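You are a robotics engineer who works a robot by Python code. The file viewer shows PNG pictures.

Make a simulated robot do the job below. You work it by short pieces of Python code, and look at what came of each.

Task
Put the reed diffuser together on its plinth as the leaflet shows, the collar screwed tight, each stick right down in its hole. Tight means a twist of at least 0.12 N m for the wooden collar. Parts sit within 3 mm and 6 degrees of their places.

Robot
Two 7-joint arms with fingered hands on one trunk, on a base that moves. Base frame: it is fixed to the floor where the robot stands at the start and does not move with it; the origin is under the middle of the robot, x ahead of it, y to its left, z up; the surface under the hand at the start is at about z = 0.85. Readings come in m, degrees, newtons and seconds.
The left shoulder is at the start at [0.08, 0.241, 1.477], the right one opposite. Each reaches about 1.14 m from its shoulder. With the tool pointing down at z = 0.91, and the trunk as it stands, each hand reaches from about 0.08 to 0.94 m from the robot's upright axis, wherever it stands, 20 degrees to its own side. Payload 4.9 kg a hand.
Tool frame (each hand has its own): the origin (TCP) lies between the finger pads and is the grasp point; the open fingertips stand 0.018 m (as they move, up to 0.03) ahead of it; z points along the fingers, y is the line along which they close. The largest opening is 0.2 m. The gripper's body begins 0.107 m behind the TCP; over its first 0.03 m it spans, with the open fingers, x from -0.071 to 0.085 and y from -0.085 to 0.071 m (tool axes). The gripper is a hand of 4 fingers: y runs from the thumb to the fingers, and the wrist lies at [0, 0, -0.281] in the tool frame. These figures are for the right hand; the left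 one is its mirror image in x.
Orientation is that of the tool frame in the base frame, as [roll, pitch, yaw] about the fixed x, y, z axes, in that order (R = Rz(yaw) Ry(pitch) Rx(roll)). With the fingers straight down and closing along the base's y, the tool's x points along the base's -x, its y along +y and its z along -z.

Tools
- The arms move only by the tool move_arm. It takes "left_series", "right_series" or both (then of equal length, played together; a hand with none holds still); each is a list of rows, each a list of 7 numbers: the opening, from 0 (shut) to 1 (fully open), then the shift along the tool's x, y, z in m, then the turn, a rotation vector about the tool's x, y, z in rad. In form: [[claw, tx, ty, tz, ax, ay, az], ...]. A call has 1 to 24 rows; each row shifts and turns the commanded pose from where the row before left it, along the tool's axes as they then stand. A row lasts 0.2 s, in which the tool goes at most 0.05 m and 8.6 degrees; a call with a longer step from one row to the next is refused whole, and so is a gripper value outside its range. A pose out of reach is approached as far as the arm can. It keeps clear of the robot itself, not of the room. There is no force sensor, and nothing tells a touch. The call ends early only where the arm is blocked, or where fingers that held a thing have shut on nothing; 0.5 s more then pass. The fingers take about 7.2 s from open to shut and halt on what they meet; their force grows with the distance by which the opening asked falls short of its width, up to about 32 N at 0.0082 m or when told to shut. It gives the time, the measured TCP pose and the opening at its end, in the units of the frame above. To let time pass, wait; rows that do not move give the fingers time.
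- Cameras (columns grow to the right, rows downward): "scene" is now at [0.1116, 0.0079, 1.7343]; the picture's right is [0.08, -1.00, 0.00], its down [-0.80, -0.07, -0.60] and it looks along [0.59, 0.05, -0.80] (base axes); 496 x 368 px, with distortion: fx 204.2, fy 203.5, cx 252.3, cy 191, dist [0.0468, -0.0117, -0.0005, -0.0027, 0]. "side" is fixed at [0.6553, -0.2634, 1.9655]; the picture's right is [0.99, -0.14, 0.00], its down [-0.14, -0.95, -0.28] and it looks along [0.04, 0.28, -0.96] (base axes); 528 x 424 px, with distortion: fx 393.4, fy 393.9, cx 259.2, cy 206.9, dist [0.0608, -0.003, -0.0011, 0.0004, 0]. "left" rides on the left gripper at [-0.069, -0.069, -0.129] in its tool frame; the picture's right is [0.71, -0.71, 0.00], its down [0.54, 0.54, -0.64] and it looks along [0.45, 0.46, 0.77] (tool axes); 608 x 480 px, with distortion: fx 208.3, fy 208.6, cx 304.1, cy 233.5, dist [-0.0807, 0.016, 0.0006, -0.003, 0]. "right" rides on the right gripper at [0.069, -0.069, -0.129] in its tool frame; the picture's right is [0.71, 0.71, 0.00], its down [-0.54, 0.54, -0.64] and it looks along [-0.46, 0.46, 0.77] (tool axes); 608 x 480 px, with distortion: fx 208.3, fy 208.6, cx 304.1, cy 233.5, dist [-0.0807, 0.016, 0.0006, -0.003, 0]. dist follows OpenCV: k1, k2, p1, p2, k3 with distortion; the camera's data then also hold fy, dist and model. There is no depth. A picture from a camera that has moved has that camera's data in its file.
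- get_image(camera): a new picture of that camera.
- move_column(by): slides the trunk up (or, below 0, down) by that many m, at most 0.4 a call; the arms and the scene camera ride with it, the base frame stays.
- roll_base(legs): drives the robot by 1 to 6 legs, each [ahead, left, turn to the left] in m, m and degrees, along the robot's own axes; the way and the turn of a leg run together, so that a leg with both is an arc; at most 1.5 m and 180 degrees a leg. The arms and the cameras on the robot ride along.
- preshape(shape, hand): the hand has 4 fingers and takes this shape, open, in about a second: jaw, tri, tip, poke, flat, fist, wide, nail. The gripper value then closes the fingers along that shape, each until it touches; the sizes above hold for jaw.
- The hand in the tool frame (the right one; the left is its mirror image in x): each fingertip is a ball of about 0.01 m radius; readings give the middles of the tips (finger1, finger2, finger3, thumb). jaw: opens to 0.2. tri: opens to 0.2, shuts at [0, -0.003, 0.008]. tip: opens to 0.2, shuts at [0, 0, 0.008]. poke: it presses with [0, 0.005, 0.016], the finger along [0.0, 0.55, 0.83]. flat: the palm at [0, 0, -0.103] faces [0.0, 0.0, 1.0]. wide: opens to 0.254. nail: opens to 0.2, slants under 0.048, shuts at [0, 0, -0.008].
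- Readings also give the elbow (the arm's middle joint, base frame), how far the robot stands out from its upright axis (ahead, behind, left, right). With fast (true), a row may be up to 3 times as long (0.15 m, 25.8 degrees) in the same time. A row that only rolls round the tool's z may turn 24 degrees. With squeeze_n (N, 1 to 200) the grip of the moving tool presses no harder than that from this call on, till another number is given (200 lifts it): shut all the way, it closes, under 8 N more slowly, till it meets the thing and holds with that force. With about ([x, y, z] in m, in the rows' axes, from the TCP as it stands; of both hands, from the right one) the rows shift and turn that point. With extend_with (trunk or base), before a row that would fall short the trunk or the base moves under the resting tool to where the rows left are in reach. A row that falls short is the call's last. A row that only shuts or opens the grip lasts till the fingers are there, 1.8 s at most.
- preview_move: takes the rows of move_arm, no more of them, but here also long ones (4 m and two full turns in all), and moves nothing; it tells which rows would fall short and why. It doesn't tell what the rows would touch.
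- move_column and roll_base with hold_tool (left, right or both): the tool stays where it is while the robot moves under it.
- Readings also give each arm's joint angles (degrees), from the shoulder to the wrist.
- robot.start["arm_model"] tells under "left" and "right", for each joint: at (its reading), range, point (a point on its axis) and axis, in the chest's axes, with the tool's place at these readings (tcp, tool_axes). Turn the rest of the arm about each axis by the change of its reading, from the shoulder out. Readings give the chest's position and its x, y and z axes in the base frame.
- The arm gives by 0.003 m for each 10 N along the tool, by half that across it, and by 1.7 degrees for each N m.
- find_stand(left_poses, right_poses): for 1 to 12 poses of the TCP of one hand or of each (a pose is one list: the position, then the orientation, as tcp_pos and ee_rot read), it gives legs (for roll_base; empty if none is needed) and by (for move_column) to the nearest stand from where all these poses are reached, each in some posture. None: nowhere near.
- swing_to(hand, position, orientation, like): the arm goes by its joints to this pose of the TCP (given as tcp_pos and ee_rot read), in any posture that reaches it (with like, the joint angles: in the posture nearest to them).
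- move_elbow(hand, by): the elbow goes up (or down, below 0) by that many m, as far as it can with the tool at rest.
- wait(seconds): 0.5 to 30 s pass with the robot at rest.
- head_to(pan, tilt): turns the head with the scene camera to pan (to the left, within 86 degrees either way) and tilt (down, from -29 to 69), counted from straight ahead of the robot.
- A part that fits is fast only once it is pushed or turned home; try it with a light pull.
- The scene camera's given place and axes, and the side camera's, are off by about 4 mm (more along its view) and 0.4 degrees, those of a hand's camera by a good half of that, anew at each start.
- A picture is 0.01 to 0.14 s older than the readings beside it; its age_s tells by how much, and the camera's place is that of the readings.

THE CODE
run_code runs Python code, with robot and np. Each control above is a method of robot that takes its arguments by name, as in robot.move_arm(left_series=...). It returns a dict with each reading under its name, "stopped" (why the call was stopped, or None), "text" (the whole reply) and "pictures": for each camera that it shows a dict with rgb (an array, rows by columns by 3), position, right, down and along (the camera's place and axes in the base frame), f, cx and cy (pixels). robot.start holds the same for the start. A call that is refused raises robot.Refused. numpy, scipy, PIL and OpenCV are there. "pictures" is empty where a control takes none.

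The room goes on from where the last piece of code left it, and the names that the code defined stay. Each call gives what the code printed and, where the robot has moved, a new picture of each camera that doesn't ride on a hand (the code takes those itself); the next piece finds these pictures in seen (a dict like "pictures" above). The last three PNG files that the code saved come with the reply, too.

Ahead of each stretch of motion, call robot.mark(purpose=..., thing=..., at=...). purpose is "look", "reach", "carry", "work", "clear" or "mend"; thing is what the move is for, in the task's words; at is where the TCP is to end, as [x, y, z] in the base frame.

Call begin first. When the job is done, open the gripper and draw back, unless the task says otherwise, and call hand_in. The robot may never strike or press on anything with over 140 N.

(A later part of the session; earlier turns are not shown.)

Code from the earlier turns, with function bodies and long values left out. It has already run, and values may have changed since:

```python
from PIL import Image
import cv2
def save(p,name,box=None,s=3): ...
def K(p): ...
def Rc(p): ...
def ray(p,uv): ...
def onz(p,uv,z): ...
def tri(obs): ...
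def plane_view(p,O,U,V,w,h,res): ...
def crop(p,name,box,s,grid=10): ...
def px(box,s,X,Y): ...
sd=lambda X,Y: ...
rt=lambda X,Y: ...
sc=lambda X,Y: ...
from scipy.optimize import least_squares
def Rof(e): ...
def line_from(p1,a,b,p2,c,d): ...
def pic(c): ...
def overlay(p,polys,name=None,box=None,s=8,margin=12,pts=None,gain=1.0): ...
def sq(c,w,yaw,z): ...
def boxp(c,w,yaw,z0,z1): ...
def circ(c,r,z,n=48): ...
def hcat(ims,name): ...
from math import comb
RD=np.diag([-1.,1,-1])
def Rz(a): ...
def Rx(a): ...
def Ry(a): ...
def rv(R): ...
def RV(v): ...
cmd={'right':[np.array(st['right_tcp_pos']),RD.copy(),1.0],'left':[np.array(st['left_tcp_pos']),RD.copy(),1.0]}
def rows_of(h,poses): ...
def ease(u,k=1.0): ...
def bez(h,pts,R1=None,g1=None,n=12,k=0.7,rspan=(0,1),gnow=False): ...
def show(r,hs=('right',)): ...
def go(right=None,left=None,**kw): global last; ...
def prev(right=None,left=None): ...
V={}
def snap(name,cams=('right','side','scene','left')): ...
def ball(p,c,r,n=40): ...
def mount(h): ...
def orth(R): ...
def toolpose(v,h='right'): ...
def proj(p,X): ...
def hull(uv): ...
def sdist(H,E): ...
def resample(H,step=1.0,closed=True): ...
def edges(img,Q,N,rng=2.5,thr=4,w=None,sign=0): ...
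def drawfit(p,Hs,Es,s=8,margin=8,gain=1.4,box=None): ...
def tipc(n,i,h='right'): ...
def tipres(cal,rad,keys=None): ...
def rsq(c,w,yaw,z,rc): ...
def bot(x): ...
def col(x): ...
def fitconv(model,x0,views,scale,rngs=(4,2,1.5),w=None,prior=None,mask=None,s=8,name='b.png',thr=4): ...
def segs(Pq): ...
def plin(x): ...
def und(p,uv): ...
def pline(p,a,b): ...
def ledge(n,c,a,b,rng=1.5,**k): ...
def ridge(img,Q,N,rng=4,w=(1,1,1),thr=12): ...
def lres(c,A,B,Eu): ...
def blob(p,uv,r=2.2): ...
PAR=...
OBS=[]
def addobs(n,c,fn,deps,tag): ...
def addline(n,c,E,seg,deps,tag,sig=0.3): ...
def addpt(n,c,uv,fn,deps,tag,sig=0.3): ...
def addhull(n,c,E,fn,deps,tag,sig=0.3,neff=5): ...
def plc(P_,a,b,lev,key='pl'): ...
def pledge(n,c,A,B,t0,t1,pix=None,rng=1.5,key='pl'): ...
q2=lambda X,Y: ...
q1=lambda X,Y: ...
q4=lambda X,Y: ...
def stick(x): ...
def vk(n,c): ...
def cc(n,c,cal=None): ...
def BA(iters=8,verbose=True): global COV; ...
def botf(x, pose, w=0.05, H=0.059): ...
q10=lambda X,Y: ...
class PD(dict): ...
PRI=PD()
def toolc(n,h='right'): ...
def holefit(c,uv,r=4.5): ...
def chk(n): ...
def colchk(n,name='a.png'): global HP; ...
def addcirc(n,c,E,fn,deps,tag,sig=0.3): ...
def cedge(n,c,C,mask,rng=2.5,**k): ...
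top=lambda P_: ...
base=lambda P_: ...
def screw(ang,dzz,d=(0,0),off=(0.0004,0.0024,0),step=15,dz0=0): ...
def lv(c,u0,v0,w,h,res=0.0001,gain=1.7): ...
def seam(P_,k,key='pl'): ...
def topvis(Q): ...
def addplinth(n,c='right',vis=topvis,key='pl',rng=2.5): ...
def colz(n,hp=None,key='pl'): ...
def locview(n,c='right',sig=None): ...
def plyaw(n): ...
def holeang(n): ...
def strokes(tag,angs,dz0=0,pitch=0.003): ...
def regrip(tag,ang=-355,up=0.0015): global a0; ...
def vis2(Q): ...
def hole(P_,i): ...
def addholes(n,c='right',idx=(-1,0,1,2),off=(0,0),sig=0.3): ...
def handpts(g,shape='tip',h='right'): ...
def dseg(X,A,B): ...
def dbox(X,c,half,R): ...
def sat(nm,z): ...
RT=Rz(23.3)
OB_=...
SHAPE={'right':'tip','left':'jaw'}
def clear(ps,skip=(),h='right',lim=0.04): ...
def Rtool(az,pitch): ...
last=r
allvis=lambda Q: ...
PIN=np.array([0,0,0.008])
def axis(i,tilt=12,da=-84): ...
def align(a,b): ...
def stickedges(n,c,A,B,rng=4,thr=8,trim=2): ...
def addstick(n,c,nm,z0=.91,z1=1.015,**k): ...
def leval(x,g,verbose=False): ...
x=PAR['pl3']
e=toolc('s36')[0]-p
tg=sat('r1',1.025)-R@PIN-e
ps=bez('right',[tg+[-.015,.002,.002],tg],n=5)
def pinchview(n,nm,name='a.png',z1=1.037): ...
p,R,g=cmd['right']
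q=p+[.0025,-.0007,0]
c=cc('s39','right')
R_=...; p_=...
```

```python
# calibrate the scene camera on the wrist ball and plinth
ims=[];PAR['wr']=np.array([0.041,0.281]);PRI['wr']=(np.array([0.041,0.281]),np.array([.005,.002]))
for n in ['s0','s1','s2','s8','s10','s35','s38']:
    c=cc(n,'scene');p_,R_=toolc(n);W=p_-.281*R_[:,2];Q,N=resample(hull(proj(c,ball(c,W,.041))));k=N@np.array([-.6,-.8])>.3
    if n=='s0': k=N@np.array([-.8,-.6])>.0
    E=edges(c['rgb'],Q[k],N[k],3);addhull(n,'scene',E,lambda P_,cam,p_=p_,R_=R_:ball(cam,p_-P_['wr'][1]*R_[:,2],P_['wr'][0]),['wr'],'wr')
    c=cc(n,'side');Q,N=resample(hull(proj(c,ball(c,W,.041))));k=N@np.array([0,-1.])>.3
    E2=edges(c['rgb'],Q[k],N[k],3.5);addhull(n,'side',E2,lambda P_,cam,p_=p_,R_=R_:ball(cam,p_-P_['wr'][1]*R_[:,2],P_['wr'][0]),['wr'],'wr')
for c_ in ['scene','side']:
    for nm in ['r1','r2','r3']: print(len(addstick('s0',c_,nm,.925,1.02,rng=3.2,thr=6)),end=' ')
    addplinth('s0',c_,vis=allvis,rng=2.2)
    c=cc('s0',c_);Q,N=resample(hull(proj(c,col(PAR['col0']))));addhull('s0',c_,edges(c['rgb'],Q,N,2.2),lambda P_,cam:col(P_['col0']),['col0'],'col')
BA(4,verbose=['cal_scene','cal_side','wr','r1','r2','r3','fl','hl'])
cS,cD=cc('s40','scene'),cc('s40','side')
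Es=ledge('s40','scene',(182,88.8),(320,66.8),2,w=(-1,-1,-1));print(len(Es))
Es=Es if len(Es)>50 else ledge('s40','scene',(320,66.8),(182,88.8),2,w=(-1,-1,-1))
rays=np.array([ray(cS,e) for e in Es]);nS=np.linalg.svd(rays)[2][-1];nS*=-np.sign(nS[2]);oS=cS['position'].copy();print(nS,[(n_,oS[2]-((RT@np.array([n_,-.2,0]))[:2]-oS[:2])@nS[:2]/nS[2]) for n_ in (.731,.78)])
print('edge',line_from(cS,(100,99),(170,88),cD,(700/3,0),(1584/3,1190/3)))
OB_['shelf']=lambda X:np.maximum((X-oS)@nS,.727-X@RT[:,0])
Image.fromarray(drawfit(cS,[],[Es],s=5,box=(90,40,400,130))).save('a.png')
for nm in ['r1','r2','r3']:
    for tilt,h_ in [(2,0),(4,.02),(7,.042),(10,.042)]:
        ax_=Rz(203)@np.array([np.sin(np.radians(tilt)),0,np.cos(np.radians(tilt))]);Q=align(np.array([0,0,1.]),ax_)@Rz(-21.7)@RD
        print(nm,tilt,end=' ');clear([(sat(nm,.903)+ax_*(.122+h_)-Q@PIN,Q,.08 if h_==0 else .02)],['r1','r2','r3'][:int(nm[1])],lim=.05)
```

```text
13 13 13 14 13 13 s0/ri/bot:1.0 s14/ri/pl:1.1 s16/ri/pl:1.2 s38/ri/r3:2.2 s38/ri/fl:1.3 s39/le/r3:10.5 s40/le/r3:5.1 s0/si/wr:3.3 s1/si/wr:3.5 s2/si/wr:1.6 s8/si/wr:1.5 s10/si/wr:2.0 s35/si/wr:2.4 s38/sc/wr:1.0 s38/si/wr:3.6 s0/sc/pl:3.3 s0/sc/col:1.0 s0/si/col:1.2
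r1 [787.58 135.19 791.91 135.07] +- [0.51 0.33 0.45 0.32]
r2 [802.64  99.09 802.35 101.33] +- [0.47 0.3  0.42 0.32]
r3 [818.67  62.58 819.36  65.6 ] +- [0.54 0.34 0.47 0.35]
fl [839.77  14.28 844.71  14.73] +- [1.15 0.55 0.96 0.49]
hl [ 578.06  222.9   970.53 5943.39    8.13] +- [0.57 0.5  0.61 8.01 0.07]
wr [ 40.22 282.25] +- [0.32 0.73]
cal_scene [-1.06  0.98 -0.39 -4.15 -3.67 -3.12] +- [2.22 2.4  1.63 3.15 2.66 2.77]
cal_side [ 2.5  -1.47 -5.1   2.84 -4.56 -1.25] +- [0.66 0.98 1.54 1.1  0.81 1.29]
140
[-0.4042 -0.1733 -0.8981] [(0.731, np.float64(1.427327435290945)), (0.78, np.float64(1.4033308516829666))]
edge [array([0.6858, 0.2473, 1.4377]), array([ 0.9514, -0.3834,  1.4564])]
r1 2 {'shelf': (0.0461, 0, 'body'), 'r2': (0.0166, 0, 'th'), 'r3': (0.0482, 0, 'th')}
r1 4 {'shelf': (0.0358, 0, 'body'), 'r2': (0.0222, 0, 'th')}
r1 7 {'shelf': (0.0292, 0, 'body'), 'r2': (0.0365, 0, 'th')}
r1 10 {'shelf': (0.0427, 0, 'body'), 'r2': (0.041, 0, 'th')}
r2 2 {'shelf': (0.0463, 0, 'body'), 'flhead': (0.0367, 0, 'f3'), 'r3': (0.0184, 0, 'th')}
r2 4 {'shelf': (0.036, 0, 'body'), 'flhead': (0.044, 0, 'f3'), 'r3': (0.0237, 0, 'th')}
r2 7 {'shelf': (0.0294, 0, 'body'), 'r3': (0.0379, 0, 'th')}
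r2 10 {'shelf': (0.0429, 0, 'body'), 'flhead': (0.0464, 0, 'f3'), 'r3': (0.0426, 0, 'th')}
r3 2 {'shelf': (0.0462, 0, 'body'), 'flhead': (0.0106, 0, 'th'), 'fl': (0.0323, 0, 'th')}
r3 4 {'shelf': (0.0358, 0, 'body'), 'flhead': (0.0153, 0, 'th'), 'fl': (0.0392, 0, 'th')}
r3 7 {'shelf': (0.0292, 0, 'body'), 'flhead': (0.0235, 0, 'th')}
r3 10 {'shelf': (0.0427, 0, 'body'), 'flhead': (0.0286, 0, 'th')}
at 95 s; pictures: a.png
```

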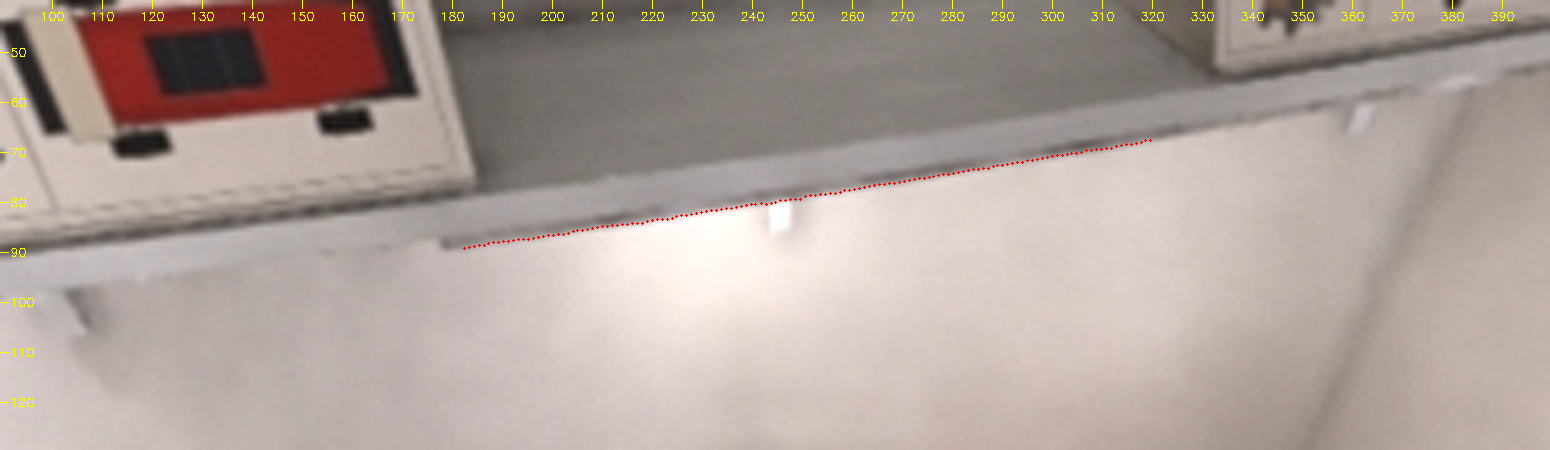

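```python
OBS[:]=[o for o in OBS if not((o[1]=='side' and o[4]=='wr') or (o[1]=='left' and o[4]=='r3' and o[0]!='s37') or (o[0]=='s38' and o[4] in('r3','fl')) or (o[1]=='scene' and o[4] in('pl','seam')))]
BA(3,verbose=['r2','r3','fl','hl','cal_right'])
PAR['r1b']=np.array([0.7862,0.1354,0.7810,0.1365]);OB_['r1']=lambda X:dseg(X,sat('r1b',.9),sat('r1b',1.037))-.002
def lean(az,t): return Rz(az)@np.array([np.sin(np.radians(t)),0,np.cos(np.radians(t))])
def Rax(ax_,yaw): return align(np.array([0,0,1.]),ax_)@Rz(yaw)@RD
robot.mark(purpose='mend',thing='reed stick',at=list(map(float,sat('r1b',1.033))))
p,R,g=cmd['right'];r=go([(p,R,0.08)])
q=np.array([0.762,0.134,1.10]);Q=Rax(lean(195,24),-15)
ps=bez('right',[p+[-.006,0,.035],q],Q,n=7,rspan=(.15,1));clear(ps,lim=.06)
SHAPE['right']='jaw';clear([(q,Q,1.0)],lim=.08)
r=go(ps);chk('s41')
r=robot.preshape(shape='jaw',hand='right');last=r;cmd['right'][2]=1.0;show(r);c=chk('s42')
hcat([overlay(cc('s42',c_),[np.array([sat(nm,z) for z in np.linspace(.903,1.037,10)]) for nm in ['r1b','r2','r3','fl']],s=6,gain=1.3,margin=25) for c_ in ('right','left')],'a.png')
```

```text
s0/ri/bot:1.0 s2/ri/bot:1.0 s14/ri/pl:1.1 s15/ri/pl:1.0 s16/ri/pl:1.1
cal_right [-1.68 -0.33  2.3   0.92  3.09 -0.55] +- [0.29 0.42 0.5  1.35 1.06 1.17]
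r2 [802.49  99.01 802.2  101.3 ] +- [0.49 0.3  0.44 0.32]
r3 [818.19  62.49 819.6   65.61] +- [0.56 0.34 0.49 0.36]
fl [839.78  13.97 844.42  14.55] +- [1.16 0.56 0.97 0.5 ]
hl [ 577.98  222.83  970.2  5943.34    8.13] +- [0.57 0.5  0.62 8.01 0.07]
t 95.7 stopped None chest [0.0038, 0.0032, 1.476]
right pos [0.7874, 0.1366, 1.0299] rot [-179.6, 45.0, 172.4] gap 0.0153 | err mm [-0.9  1.1 -0.5] deg [-0.28  0.04  0.12]
  tips [[0.1449, -0.0001, -0.0123], [-0.0001, 0.0181, 0.0077], [-0.146, 0.0004, -0.0128], [-0.0004, -0.0179, 0.0076]] 
  q [4.9, 55.5, -81.7, 84.6, 10.0, -88.3, -7.1] elbow [0.4542, -0.2319, 1.2277]
{'bottle': (0.0561, 3, 'f1'), 'r1': (0.0078, 1, 'f2'), 'r2': (0.0072, 0, 'th'), 'r3': (0.0463, 0, 'th')}
{'shelf': (0.0616, 0, 'body'), 'flhead': (0.0714, 0, 'th'), 'r3': (0.0798, 0, 'th')}
t 97.5 stopped None chest [0.0041, 0.0028, 1.4759]
right pos [0.7622, 0.1324, 1.0996] rot [167.5, 20.6, 163.2] gap 0.0156 | err mm [ 0.2 -1.6 -0.4] deg [-0.04  0.04  0.47]
  tips [[0.1458, 0.0005, -0.0132], [-0.0001, 0.0181, 0.0077], [-0.146, 0.0004, -0.0128], [-0.0004, -0.0179, 0.0076]] 
  q [7.5, 56.5, -65.6, 88.8, 34.8, -93.8, -11.8] elbow [0.4674, -0.2539, 1.2439]
camtool [0.7624 0.1342 1.0994] err [ 0.4  0.2 -0.6] [-0.04 -0.02  0.34]
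t 98.4 stopped None chest [0.004, 0.0029, 1.4759]
right pos [0.7623, 0.1325, 1.0994] rot [167.6, 20.7, 163.2] gap 0.1911 | err mm [ 0.3 -1.5 -0.6] deg [-0.16 -0.03  0.44]
  tips [[0.1118, -0.0003, 0.0086], [-0.0004, 0.1077, 0.0089], [-0.1101, 0.0011, 0.0084], [-0.0002, -0.1102, 0.0087]] 
  q [7.5, 56.5, -65.7, 88.8, 34.7, -93.8, -11.8] elbow [0.4674, -0.2539, 1.2439]
camtool [0.7625 0.1343 1.0993] err [ 0.5  0.3 -0.7] [-0.11 -0.08  0.35]
at 98 s; pictures: scene, side
```

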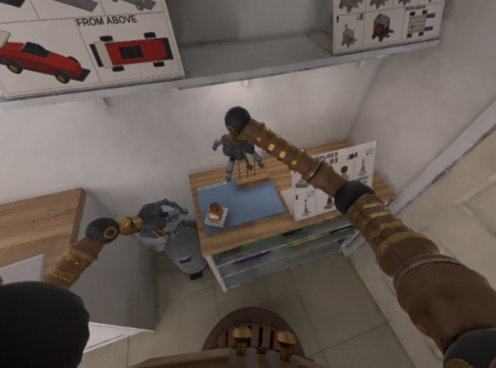

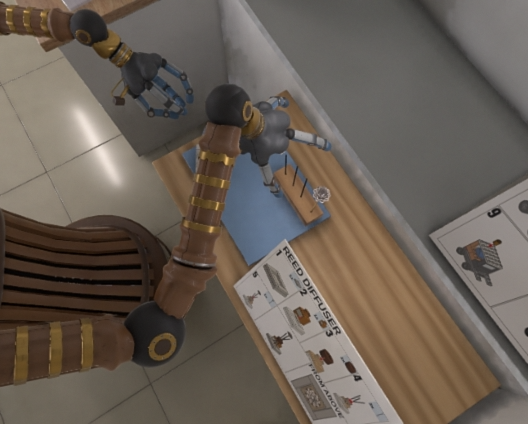

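```python
def hcat(ims,name):
    H=max(i.shape[0] for i in ims);im=np.hstack([np.pad(i,((0,H-i.shape[0]),(0,4),(0,0))) for i in ims])
    if max(im.shape)>1950: k=1950/max(im.shape);im=cv2.resize(im,None,fx=k,fy=k,interpolation=cv2.INTER_AREA)
    Image.fromarray(im).save(name)
def locleft(n):
    for rg in (2.2,1.3): addplinth(n,'left',vis=allvis,key='pl3',rng=rg);locview(n,'left')
n='s42'
for nm in ['r2','r3']: addstick(n,'right',nm,.91,1.03)
locview(n);locleft(n)
for c_ in ['right','left']: print(len(addstick(n,c_,'r1b',.915,1.03)))
print(len(addstick(n,'side','r1b',.925,1.025,rng=3.2,thr=6)))
BA(3,verbose=['r1b','r2']);print(toolc(n)[0]-cmd['right'][0])
hcat([overlay(cc(n,c_),[np.array([sat(nm,z) for z in np.linspace(.903,1.037,10)]) for nm in ['r1b','r2','r3','fl']],s=6,gain=1.3,margin=15) for c_ in ('right','left')],'a.png')
def sdir(nm): A,B=stick(PAR[nm]);return (B-A)/np.linalg.norm(B-A)
Q=Rax(sdir('r1b'),-21.7);E0=np.array([-.001,-.0003,0]);tg=sat('r1b',1.024)-Q@PIN-E0
ps=bez('right',[tg+[-.005,0,.06],tg+[-.001,0,.035]],Rax(lean(185,6),-21.7),0.08,n=12,gnow=True)
clear([(q,Q_,gg) for (q,Q_,g) in ps for gg in (1,.7,.4,.2,.08)],lim=.05);prev(ps)
```

```text
64
79
14
s0/ri/bot:1.0 s2/ri/bot:1.0 s14/ri/pl:1.1 s16/ri/pl:1.1
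r2 [802.5   99.02 802.28 101.31] +- [0.48 0.3  0.43 0.32]
r1b [786.01 135.39 779.49 137.87] +- [0.64 0.47 0.58 0.44]
[-0.0003 -0.0002 -0.0007]
{'shelf': (0.0254, 59, 'body'), 'r1': (0.0141, 59, 'f1'), 'r2': (0.0238, 58, 'f3'), 'r3': (0.0482, 57, 'f3')}
every row is in reach
right fingertips at the last pose, as now bent (base frame): [[0.677, 0.178, 1.049], [0.82, 0.239, 1.064], [0.881, 0.097, 1.07], [0.739, 0.034, 1.054]]
at 98 s; pictures: scene, side, a.png
```

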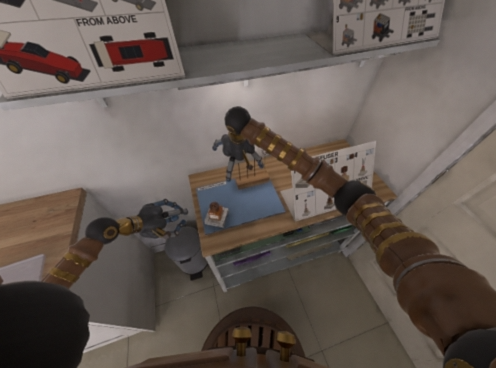

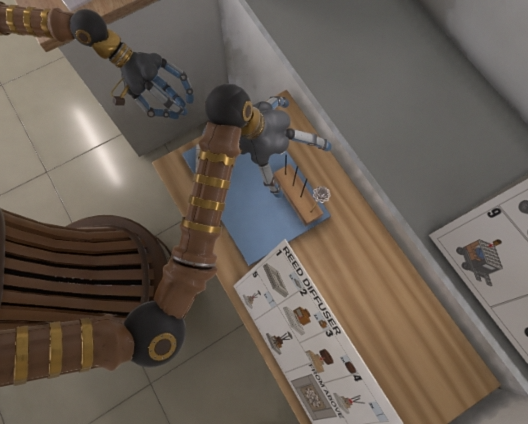

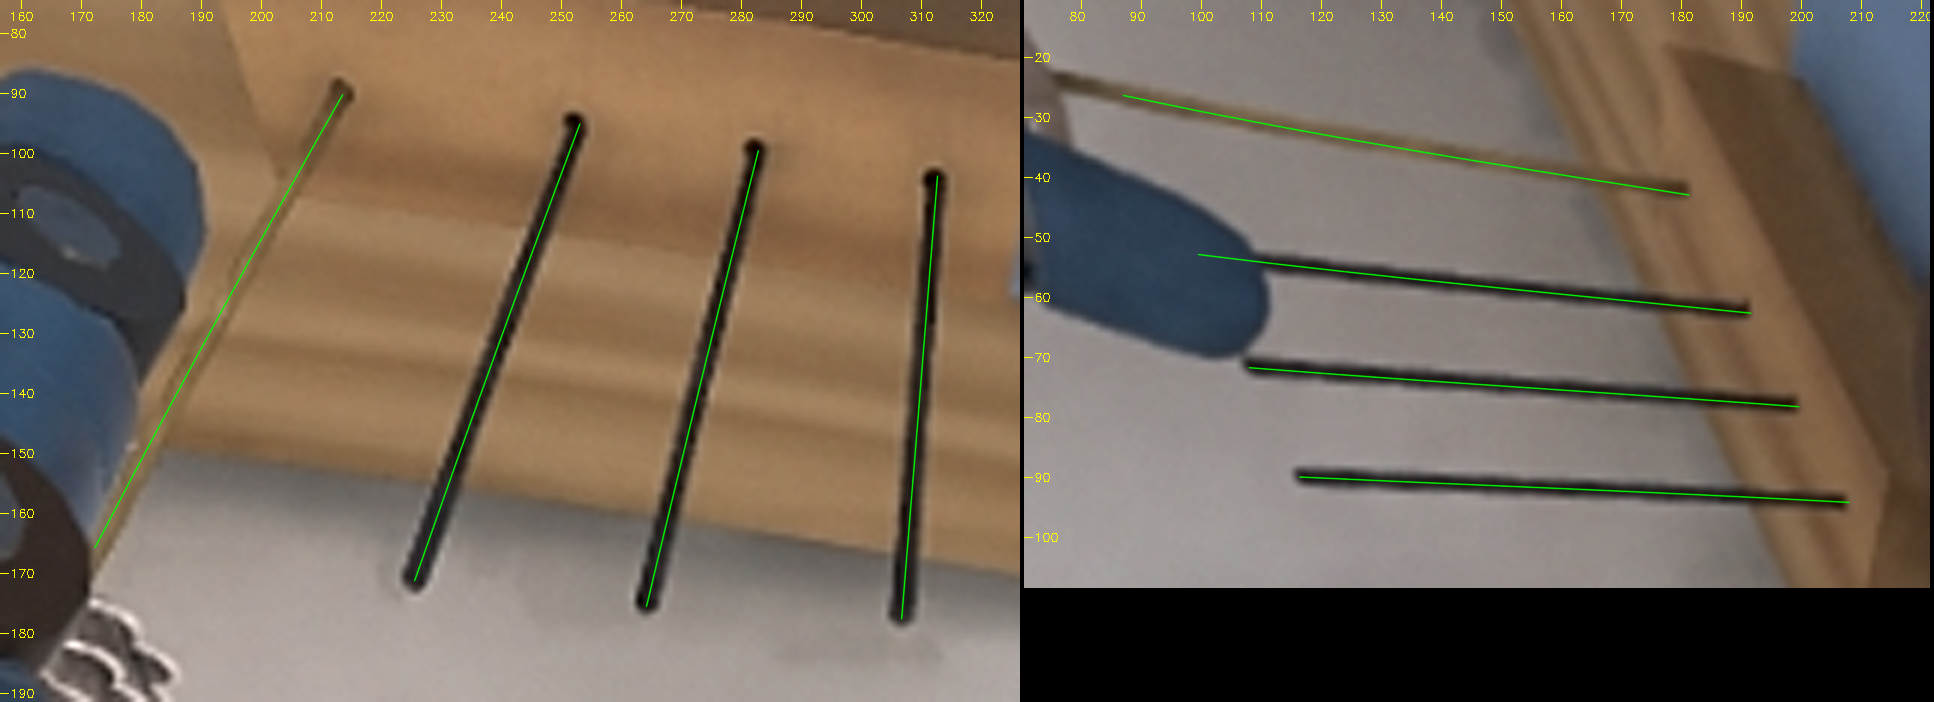

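```python
robot.mark(purpose='reach',thing='reed stick',at=list(map(float,tg)))
ps=bez('right',[tg+[-.005,0,.06],tg+[-.001,0,.035]],Rax(lean(185,6),-21.7),0.08,n=22,gnow=True)
r=go(ps+[ps[-1]])
assert r['right_finger_gap']<0.022
ps=bez('right',[tg],Q,n=5);clear(ps)
r=go(ps);chk('s43');n='s43'
for nm in ['r1b','r2','r3']: print(len(addstick(n,'right',nm,.91,.97)))
locview(n);locleft(n);p_,R_=toolc(n);print('base',sat('r1b',1.024)-p_-R_@PIN)
def cageview(n,A,B,name='a.png'):
    ims=[]
    for c_,s_ in (('right',6),('left',7)):
        c=cc(n,c_);p_,R_=toolc(n);rr=.01+.1*V[n]['cmd']['right'][2]
        ims.append(overlay(c,[ball(c,p_+R_@np.array([a*rr,b*rr,.008]),.0104) for a,b in ((1,0),(0,1),(-1,0),(0,-1))]+[A+np.linspace(0,1,9)[:,None]*(B-A)],s=s_,margin=12,gain=1.4))
    hcat(ims,name)
cageview(n,sat('r1b',.903),sat('r1b',1.037))
```

```text
t 103.5 stopped None chest [0.0043, 0.0033, 1.4759]
right pos [0.7785, 0.1381, 1.0669] rot [177.5, 5.2, 158.2] gap 0.0162 | err mm [-1.4  0.1 -0.1] deg [-0.13  0.22  0.01]
  tips [[0.017, -0.0001, 0.0082], [-0.0001, 0.0179, 0.0075], [-0.0177, -0.0004, 0.0076], [0.0003, -0.0183, 0.0082]] 
  q [-3.1, 62.2, -58.5, 64.1, 45.9, -98.2, -14.4] elbow [0.4823, -0.1842, 1.2882]
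{'shelf': (0.0283, 0, 'body'), 'r1': (0.0043, 2, 'f1'), 'r2': (0.0141, 4, 'f3')}
t 105.0 stopped None chest [0.0059, 0.0032, 1.4771]
right pos [0.7797, 0.1377, 1.0316] rot [-179.9, 3.0, 158.4] gap 0.0162 | err mm [-1.2 -0.3 -0.4] deg [-0.19 -0.08  0.09]
  tips [[0.017, -0.0001, 0.0082], [-0.0001, 0.0179, 0.0075], [-0.0177, -0.0004, 0.0076], [0.0003, -0.0183, 0.0082]] 
  q [-5.7, 62.9, -59.4, 56.1, 47.7, -96.0, -17.0] elbow [0.4851, -0.1638, 1.2925]
camtool [0.7793 0.1391 1.0328] err [-1.6  1.   0.8] [-0.14 -0.04  0.14]
22
26
22
base [ 0.0001  0.0003 -0.0009]
at 105 s; pictures: scene, side, a.png
```

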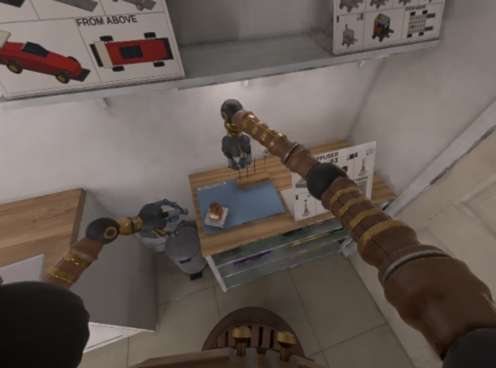

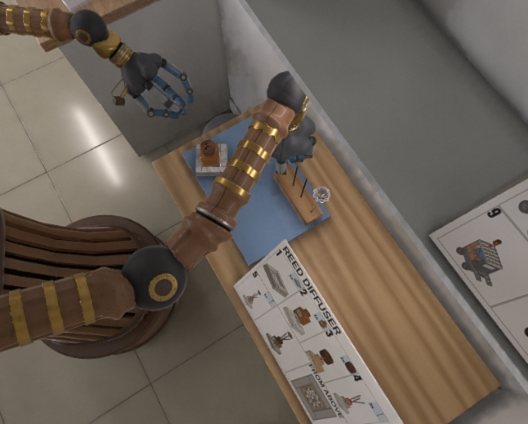

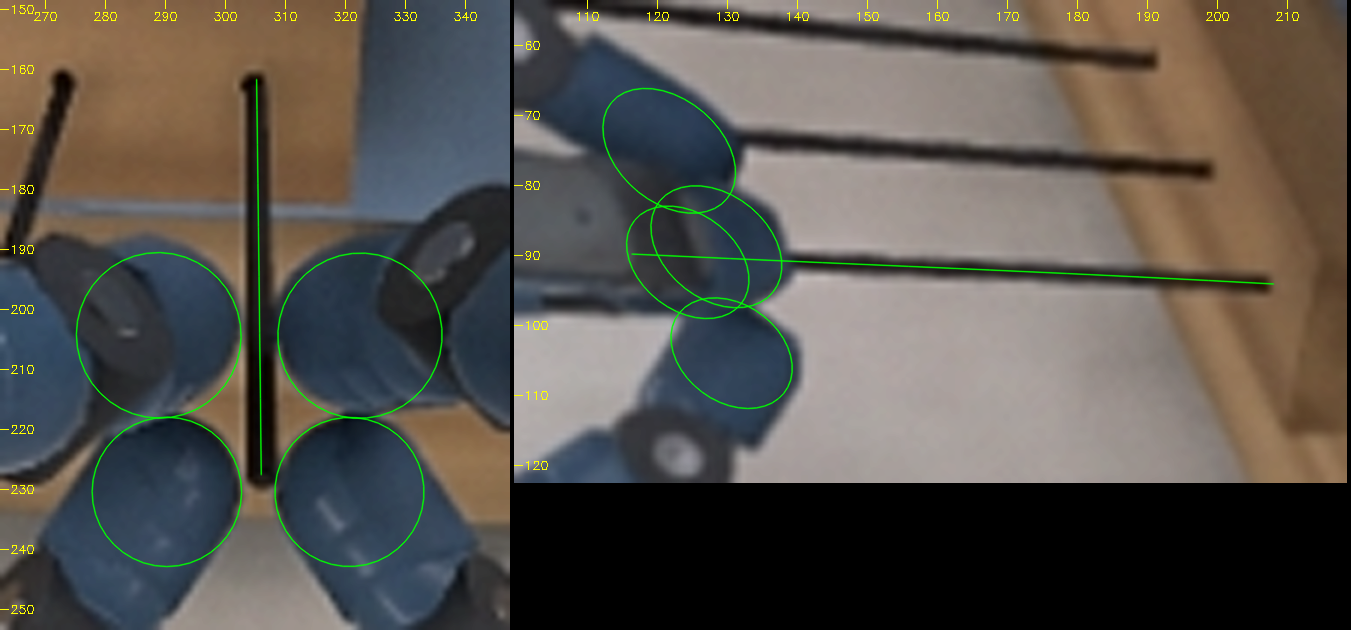

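```python
p,R,g=cmd['right'];r=go([(p,R,0.005)],squeeze_n=8);chk('s44')
hcat([crop(V['s44']['right'],None,(270,150,345,255),8),crop(V['s44']['left'],None,(100,60,215,120),8)],'a.png')
```

```text
t 106.1 stopped None chest [0.0059, 0.0032, 1.4771]
right pos [0.7798, 0.1377, 1.0317] rot [-179.9, 3.0, 158.4] gap 0.0 | err mm [-1.1 -0.3 -0.3] deg [-0.19 -0.08  0.09]
  tips [[0.0095, -0.0001, 0.0088], [0.0002, 0.0097, 0.0092], [-0.009, -0.0005, 0.0093], [0.0002, -0.0087, 0.0075]] 
  q [-5.7, 62.9, -59.4, 56.1, 47.7, -96.0, -17.0] elbow [0.4851, -0.1638, 1.2925]
camtool [0.7793 0.1392 1.0329] err [-1.5  1.1  0.9] [-0.14 -0.07  0.12]
at 106 s; pictures: scene, side, a.png
```

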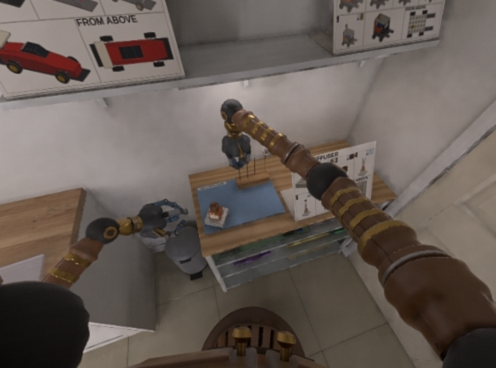

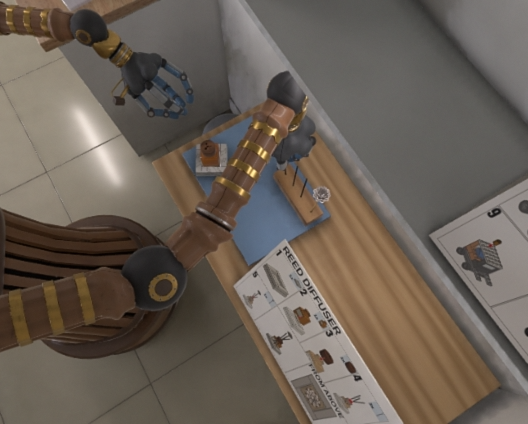

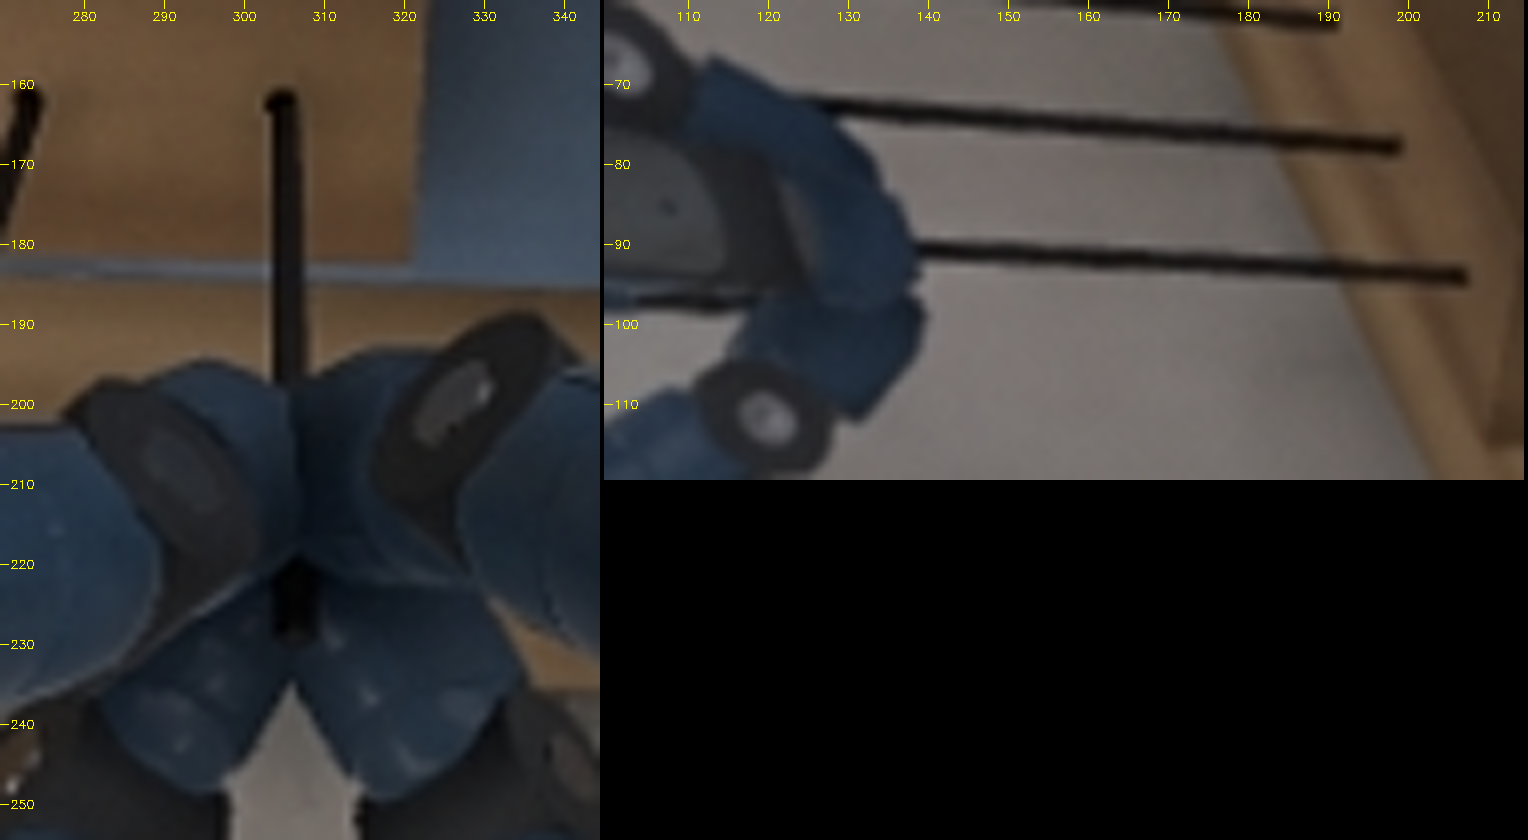

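```python
def pullout(yaw,H=0.052,n=8,tl=8,dm=0.121):
    p,R,g=cmd['right'];a0=-R[:,2];m=p+R@PIN-a0*dm;a1=lean(190,tl);out=[]
    for i in range(1,n+1):
        u=ease(i/n,.5);k=u**2.5;a=a0*(1-k)+a1*k;a/=np.linalg.norm(a);Q=Rax(a,yaw);out.append((m+a*(dm+H*u)-Q@PIN,Q,g))
    return out
robot.mark(purpose='carry',thing='reed stick',at=list(map(float,hole(PAR,1)+axis(1)*.078)))
ps=pullout(-21.7);clear(ps,['r1'])
r=go(ps);chk('s45');n='s45'
for nm in ['r2','r3']: print(len(addstick(n,'right',nm,.91,1.0)))
locview(n);locleft(n);p_,R_=toolc(n)
cageview(n,p_+R_@PIN,p_+R_@(PIN+[0,0,.158]))
```

```text
{'shelf': (0.0237, 5, 'body'), 'r2': (0.0171, 0, 'f3')}
t 108.1 stopped None chest [0.0055, 0.0027, 1.4771]
right pos [0.762, 0.1326, 1.0848] rot [175.6, 6.8, 158.0] gap 0.0 | err mm [-0.1  1.2  2.4] deg [ 0.16 -0.07 -0.03]
  tips [[0.0088, -0.0001, 0.0097], [0.0002, 0.0097, 0.0092], [-0.009, -0.0005, 0.0093], [0.0004, -0.0072, 0.009]] 
  q [0.0, 60.5, -59.3, 72.5, 45.0, -100.4, -11.1] elbow [0.4795, -0.2082, 1.2762]
camtool [0.7603 0.132  1.0833] err [-1.7  0.7  0.9] [ 0.11 -0.05 -0.15]
37
39
at 108 s; pictures: scene, side, a.png
```

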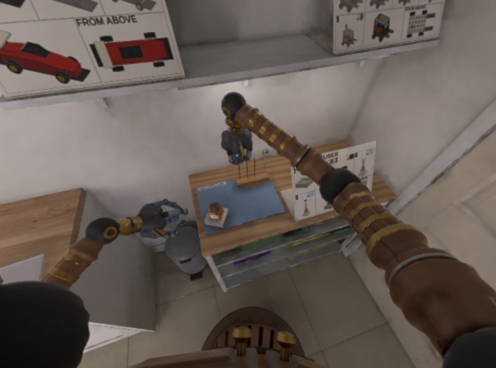

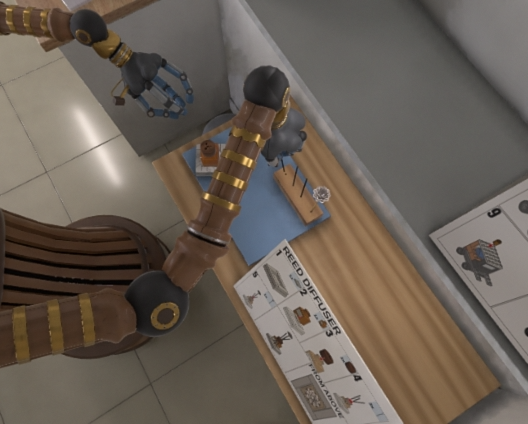

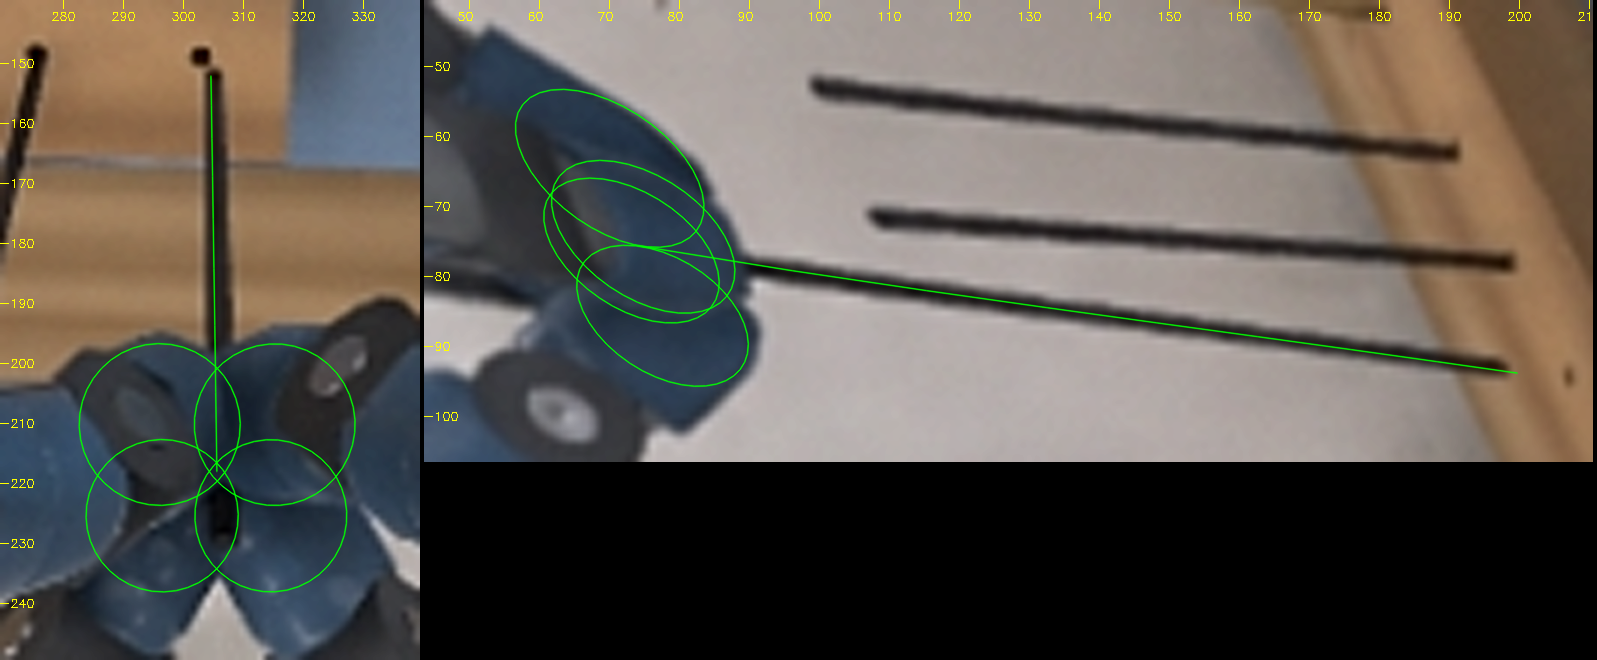

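```python
def tippath(ctrl,Q1,Lr,n,k=.8,rspan=(0,1)):
    p0,R0,g=cmd['right'];T=np.array([0,0,.008+Lr]);C=np.array([p0+R0@T]+[np.array(c_) for c_ in ctrl]);m=len(C)-1;w=rv(R0.T@Q1);out=[]
    for i in range(1,n+1):
        u=ease(i/n,k);q=sum(comb(m,j)*u**j*(1-u)**(m-j)*C[j] for j in range(m+1));Q=R0@RV(w*np.clip((u-rspan[0])/(rspan[1]-rspan[0]),0,1));out.append((q-Q@T,Q,g))
    return out
def stickclear(ps,Lr,skip=()):
    best={}
    for i,(q,Q,g) in enumerate(ps):
        X=q+np.outer(np.linspace(.008,.008+Lr,30),Q[:,2])
        for k,f in OB_.items():
            if k in skip: continue
            d=f(X).min()-.002
            if d<best.get(k,(9,))[0]: best[k]=(round(float(d),4),i)
    print('stick',{k:v for k,v in best.items() if v[0]<.04})
del OB_['r1']
E0=np.array([-.001,-.0008,0])
H0=hole(PAR,0);ax=axis(0);Q=Rax(ax,-21.7);t1=H0+ax*.012-E0
ps=tippath([(.70,.14,.94),t1+ax*.035+[.03,-.01,0],t1+ax*.015,t1],Q,.156,16);clear(ps,lim=.06);stickclear(ps,.156)
t_=robot.preview_move(right_series=rows_of('right',ps))['text'];print(t_);assert t_.startswith('every')
r=go(ps);chk('s46');n='s46';p_,R_=toolc(n)
save(V[n]['left'],'b.png',None,2)
hcat([overlay(cc(n,c_),[circ(hole(PAR,i),.0035,.9702) for i in (-1,0,1,2)]+[np.array([p_+R_@[0,0,z] for z in (.12,.14,.164)])],s=s_,margin=25,gain=1.6) for c_,s_ in (('right',12),('left',8))],'a.png')
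```

```text
{'shelf': (0.0265, 0, 'body'), 'r2': (0.0481, 0, 'f3')}
stick {'rack': (0.0159, 0), 'bottle': (0.01, 15)}
every row is in reach
right fingertips at the last pose, as now bent (base frame): [[0.569, 0.189, 1.134], [0.581, 0.195, 1.136], [0.586, 0.183, 1.134], [0.575, 0.179, 1.132]]
t 111.5 stopped None chest [0.0047, 0.0027, 1.477]
right pos [0.5772, 0.1841, 1.1436] rot [168.1, -1.8, 158.7] gap 0.0 | err mm [-1.  -1.2  1.2] deg [0.05 0.08 0.22]
  tips [[0.0102, -0.0004, 0.0088], [0.0002, 0.0097, 0.0092], [-0.009, -0.0005, 0.0093], [0.0004, -0.0072, 0.009]] 
  q [8.6, 63.9, -72.9, 101.9, 64.6, -98.5, 16.0] elbow [0.4879, -0.262, 1.2909]
camtool [0.578  0.1837 1.1426] err [-0.2 -1.5  0.2] [-0.09  0.1   0.16]
at 112 s; pictures: scene, side, b.png, a.png
```

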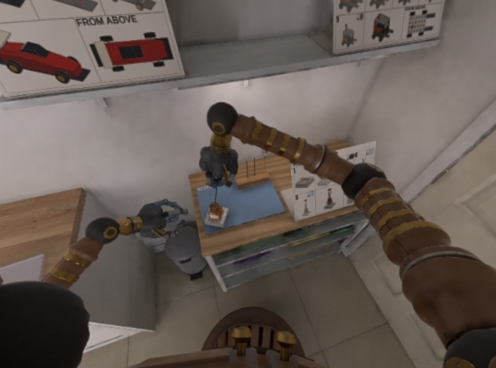

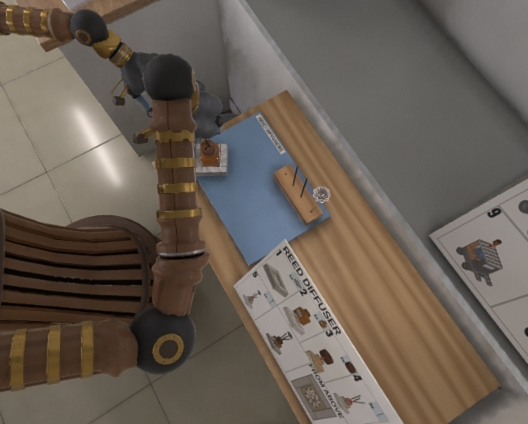

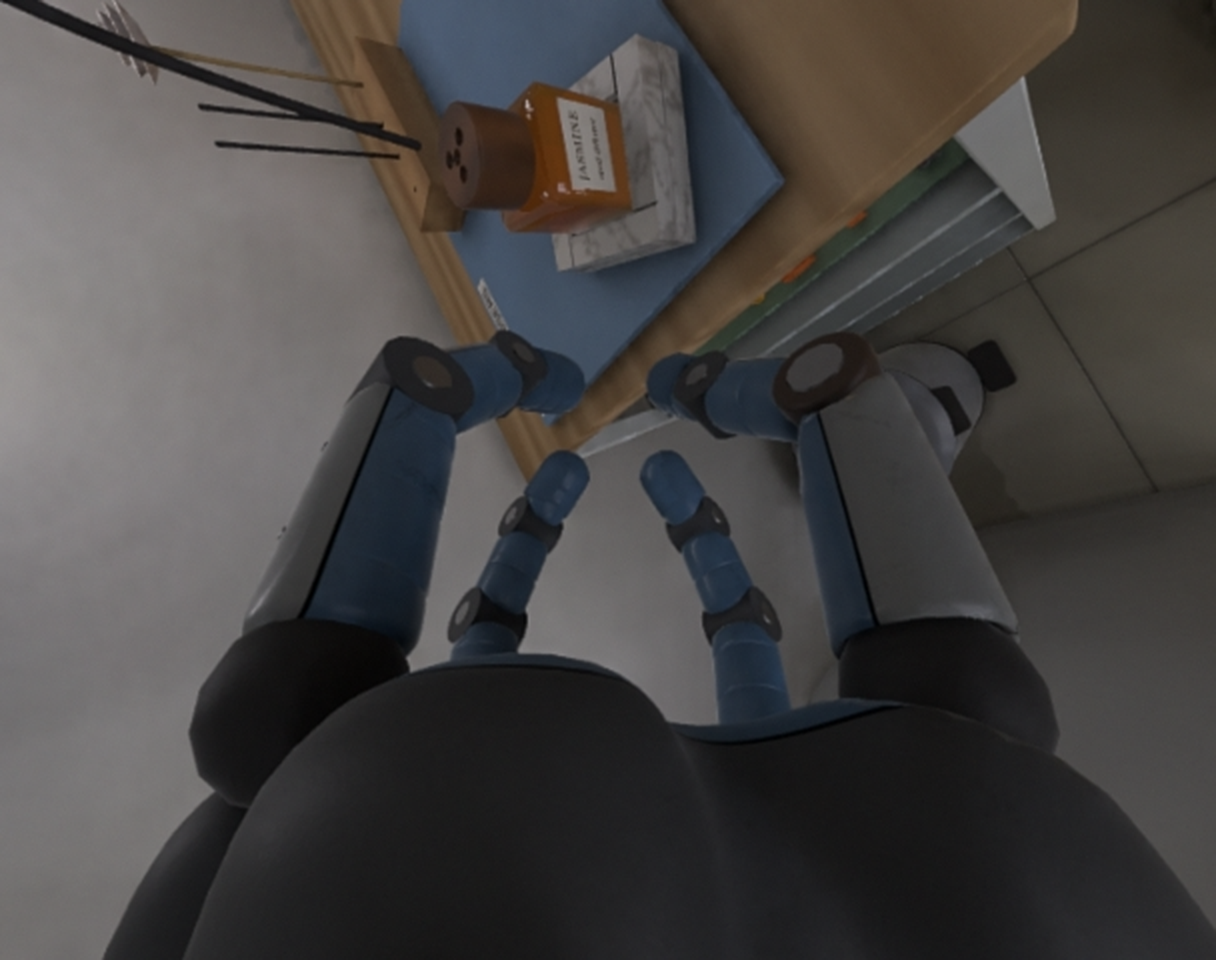

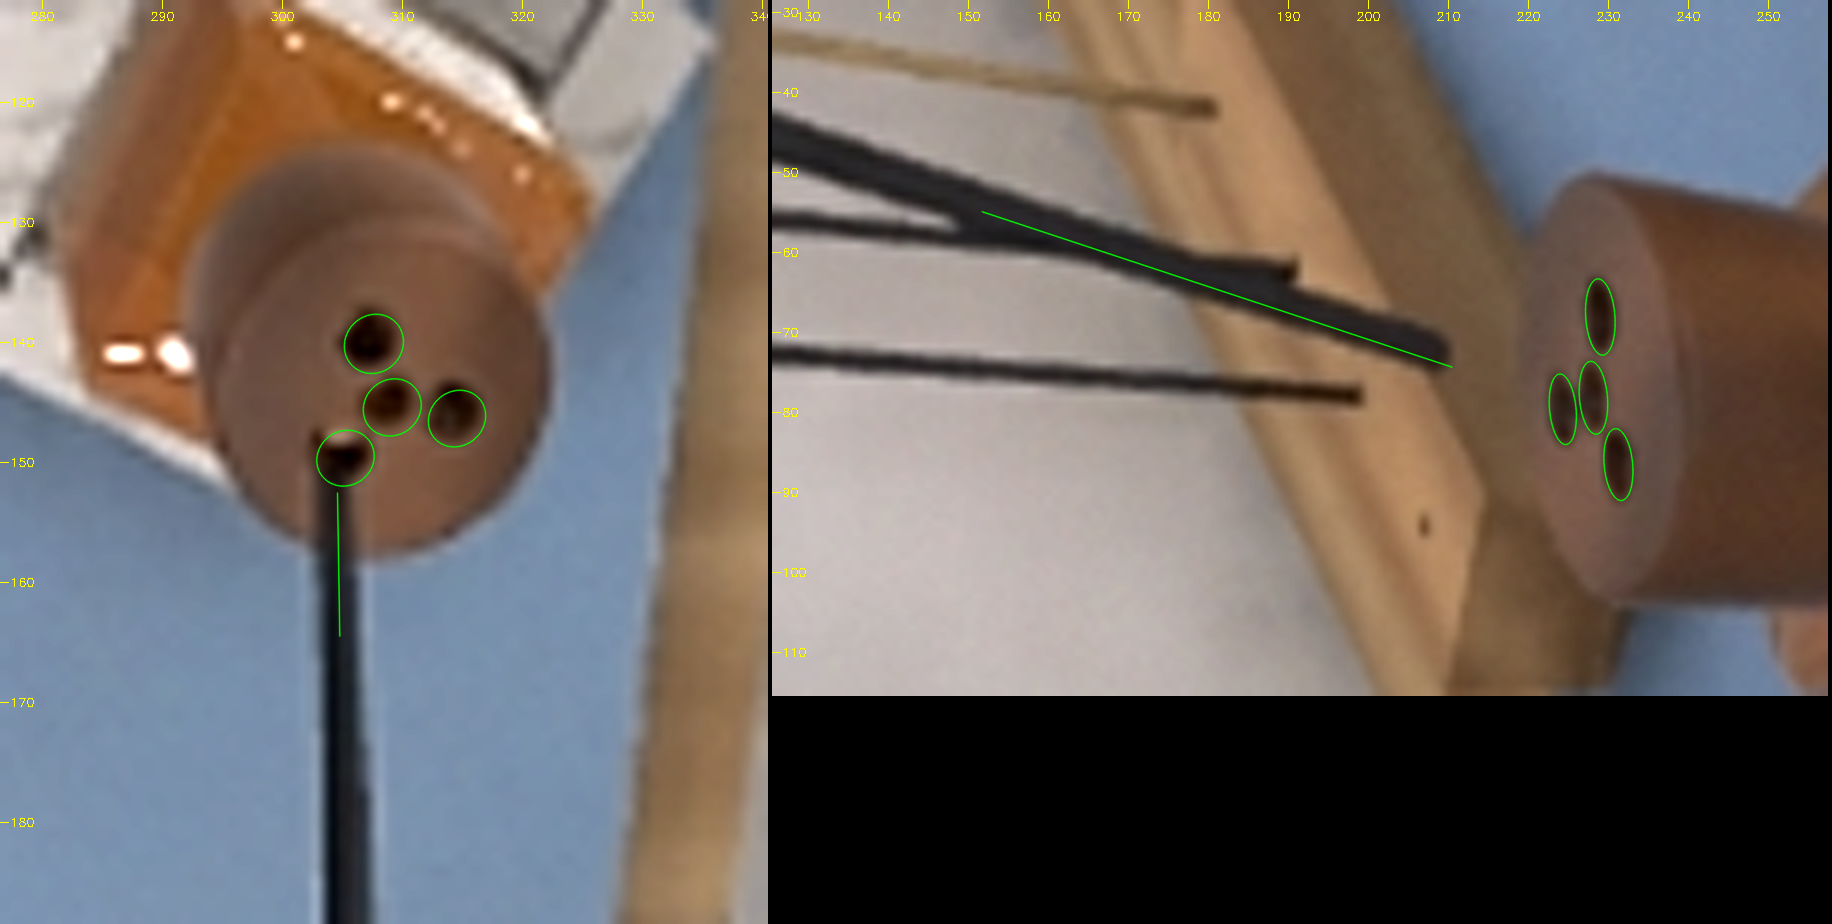

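```python
def endpt(c,A,T,rng=4):
    a,t=proj(c,[T+(A-T)*.05,T]);d=(t-a)/np.linalg.norm(t-a);nn=np.array([-d[1],d[0]])
    E=edges(c['rgb'],t+np.outer([-.4,0,.4],nn),np.tile(d,(3,1)),rng,w=(.8,.5,.3),thr=2)
    return (E.mean(0),d) if len(E) else (None,d)
def measure(n,ih,Lr=.156,hr=None,hl=(-1,0,1,2),rad=.00175,name='a.png',loc=True,thr=8):
    if loc:
        locleft(n)
        for it in range(2):
            addplinth(n,'right',vis=lambda Q:Q[:,1]<180,key='pl3',rng=2);addholes(n,'right',idx=hr if hr is not None else [i for i in (-1,0,1,2) if i!=ih],sig=.15);locview(n)
        if len(hl): addholes(n,'left',idx=hl,sig=.2);locview(n,'left')
    cr,cl=cc(n,'right'),cc(n,'left');p_,R_=toolc(n);A0=p_+R_@(PIN+[0,.0007,0]);x=np.r_[A0,p_+R_@(PIN+[0,0,Lr])]
    for it in range(3):
        A,T=x[:3],x[3:];u=(A-T)/np.linalg.norm(A-T)
        Er=stickedges(n,'right',T+u*.012,T+u*.10,rng=5 if it==0 else 4,thr=thr)
        El=np.vstack([stickedges(n,'left',T+u*a,T+u*b,rng=7 if it==0 else 5,thr=thr) for a,b in ((.002,.03),(.03,.06),(.06,.085))])
        ends=[(c,)+endpt(c,A,T,rg) for c,rg in ((cr,2),(cl,4))] if it else []
        Ur,Ul=und(cr,Er),und(cl,El)
        def f(x):
            A,T=x[:3],x[3:];u=(A-T)/np.linalg.norm(A-T);o=[lres(cr,A,T,Ur)*np.sqrt(4/len(Er))/.15,lres(cl,A,T,Ul)*np.sqrt(4/len(El))/.15,(A-A0)/.0008,[(np.linalg.norm(A-T)-Lr)/.003]]
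            rim=T+circ((0,0),rad,0,24)@align(np.array([0,0,1.]),u).T
            for c,e,d in ends:
                if e is not None: o.append([((proj(c,rim)@d).max()-e@d)/.4])
            return np.concatenate(o)
        s=least_squares(f,x,x_scale=1e-3,loss='soft_l1',f_scale=.7);x=s.x
    A,T=x[:3],x[3:];u=(A-T)/np.linalg.norm(A-T);H=hole(PAR,ih);ax=axis(ih) if ih>=0 else np.array([0,0,1.]);hgt=(T-H)@ax;off=T-H-ax*hgt
    print('len %.4f'%np.linalg.norm(A-T),'tip in tool',np.round(R_.T@(T-p_)*1e3,1),'height %.4f'%hgt,'off mm',np.round(off*1e3,2),'angle to axis %.1f'%np.degrees(np.arccos(u@ax)),'res',np.round(s.fun[-6:],1),len(Er),len(El))
    rim=T+circ((0,0),rad,0,24)@align(np.array([0,0,1.]),u).T
    hcat([drawfit(c,[proj(c,circ(hole(PAR,i),.0035,H[2])) for i in (-1,0,1,2)]+[proj(c,rim),proj(c,[T+u*.03,T]),proj(c,[H,H+ax*hgt])],[E],s=s_,margin=14,gain=1.6) for c,E,s_ in ((cr,Er,16),(cl,El,11))],name)
    return A,T,u,hgt,off
A,T,u,hgt,off=measure('s46',0)
```

```text
len 0.1552 tip in tool [  0.9  -1.4 163.1] height 0.0136 off mm [-0.69 -1.19 -0.28] angle to axis 0.9 res [ 0.  -0.8  0.3  0.1 -0.3  0. ] 28 117
at 112 s; pictures: a.png
```

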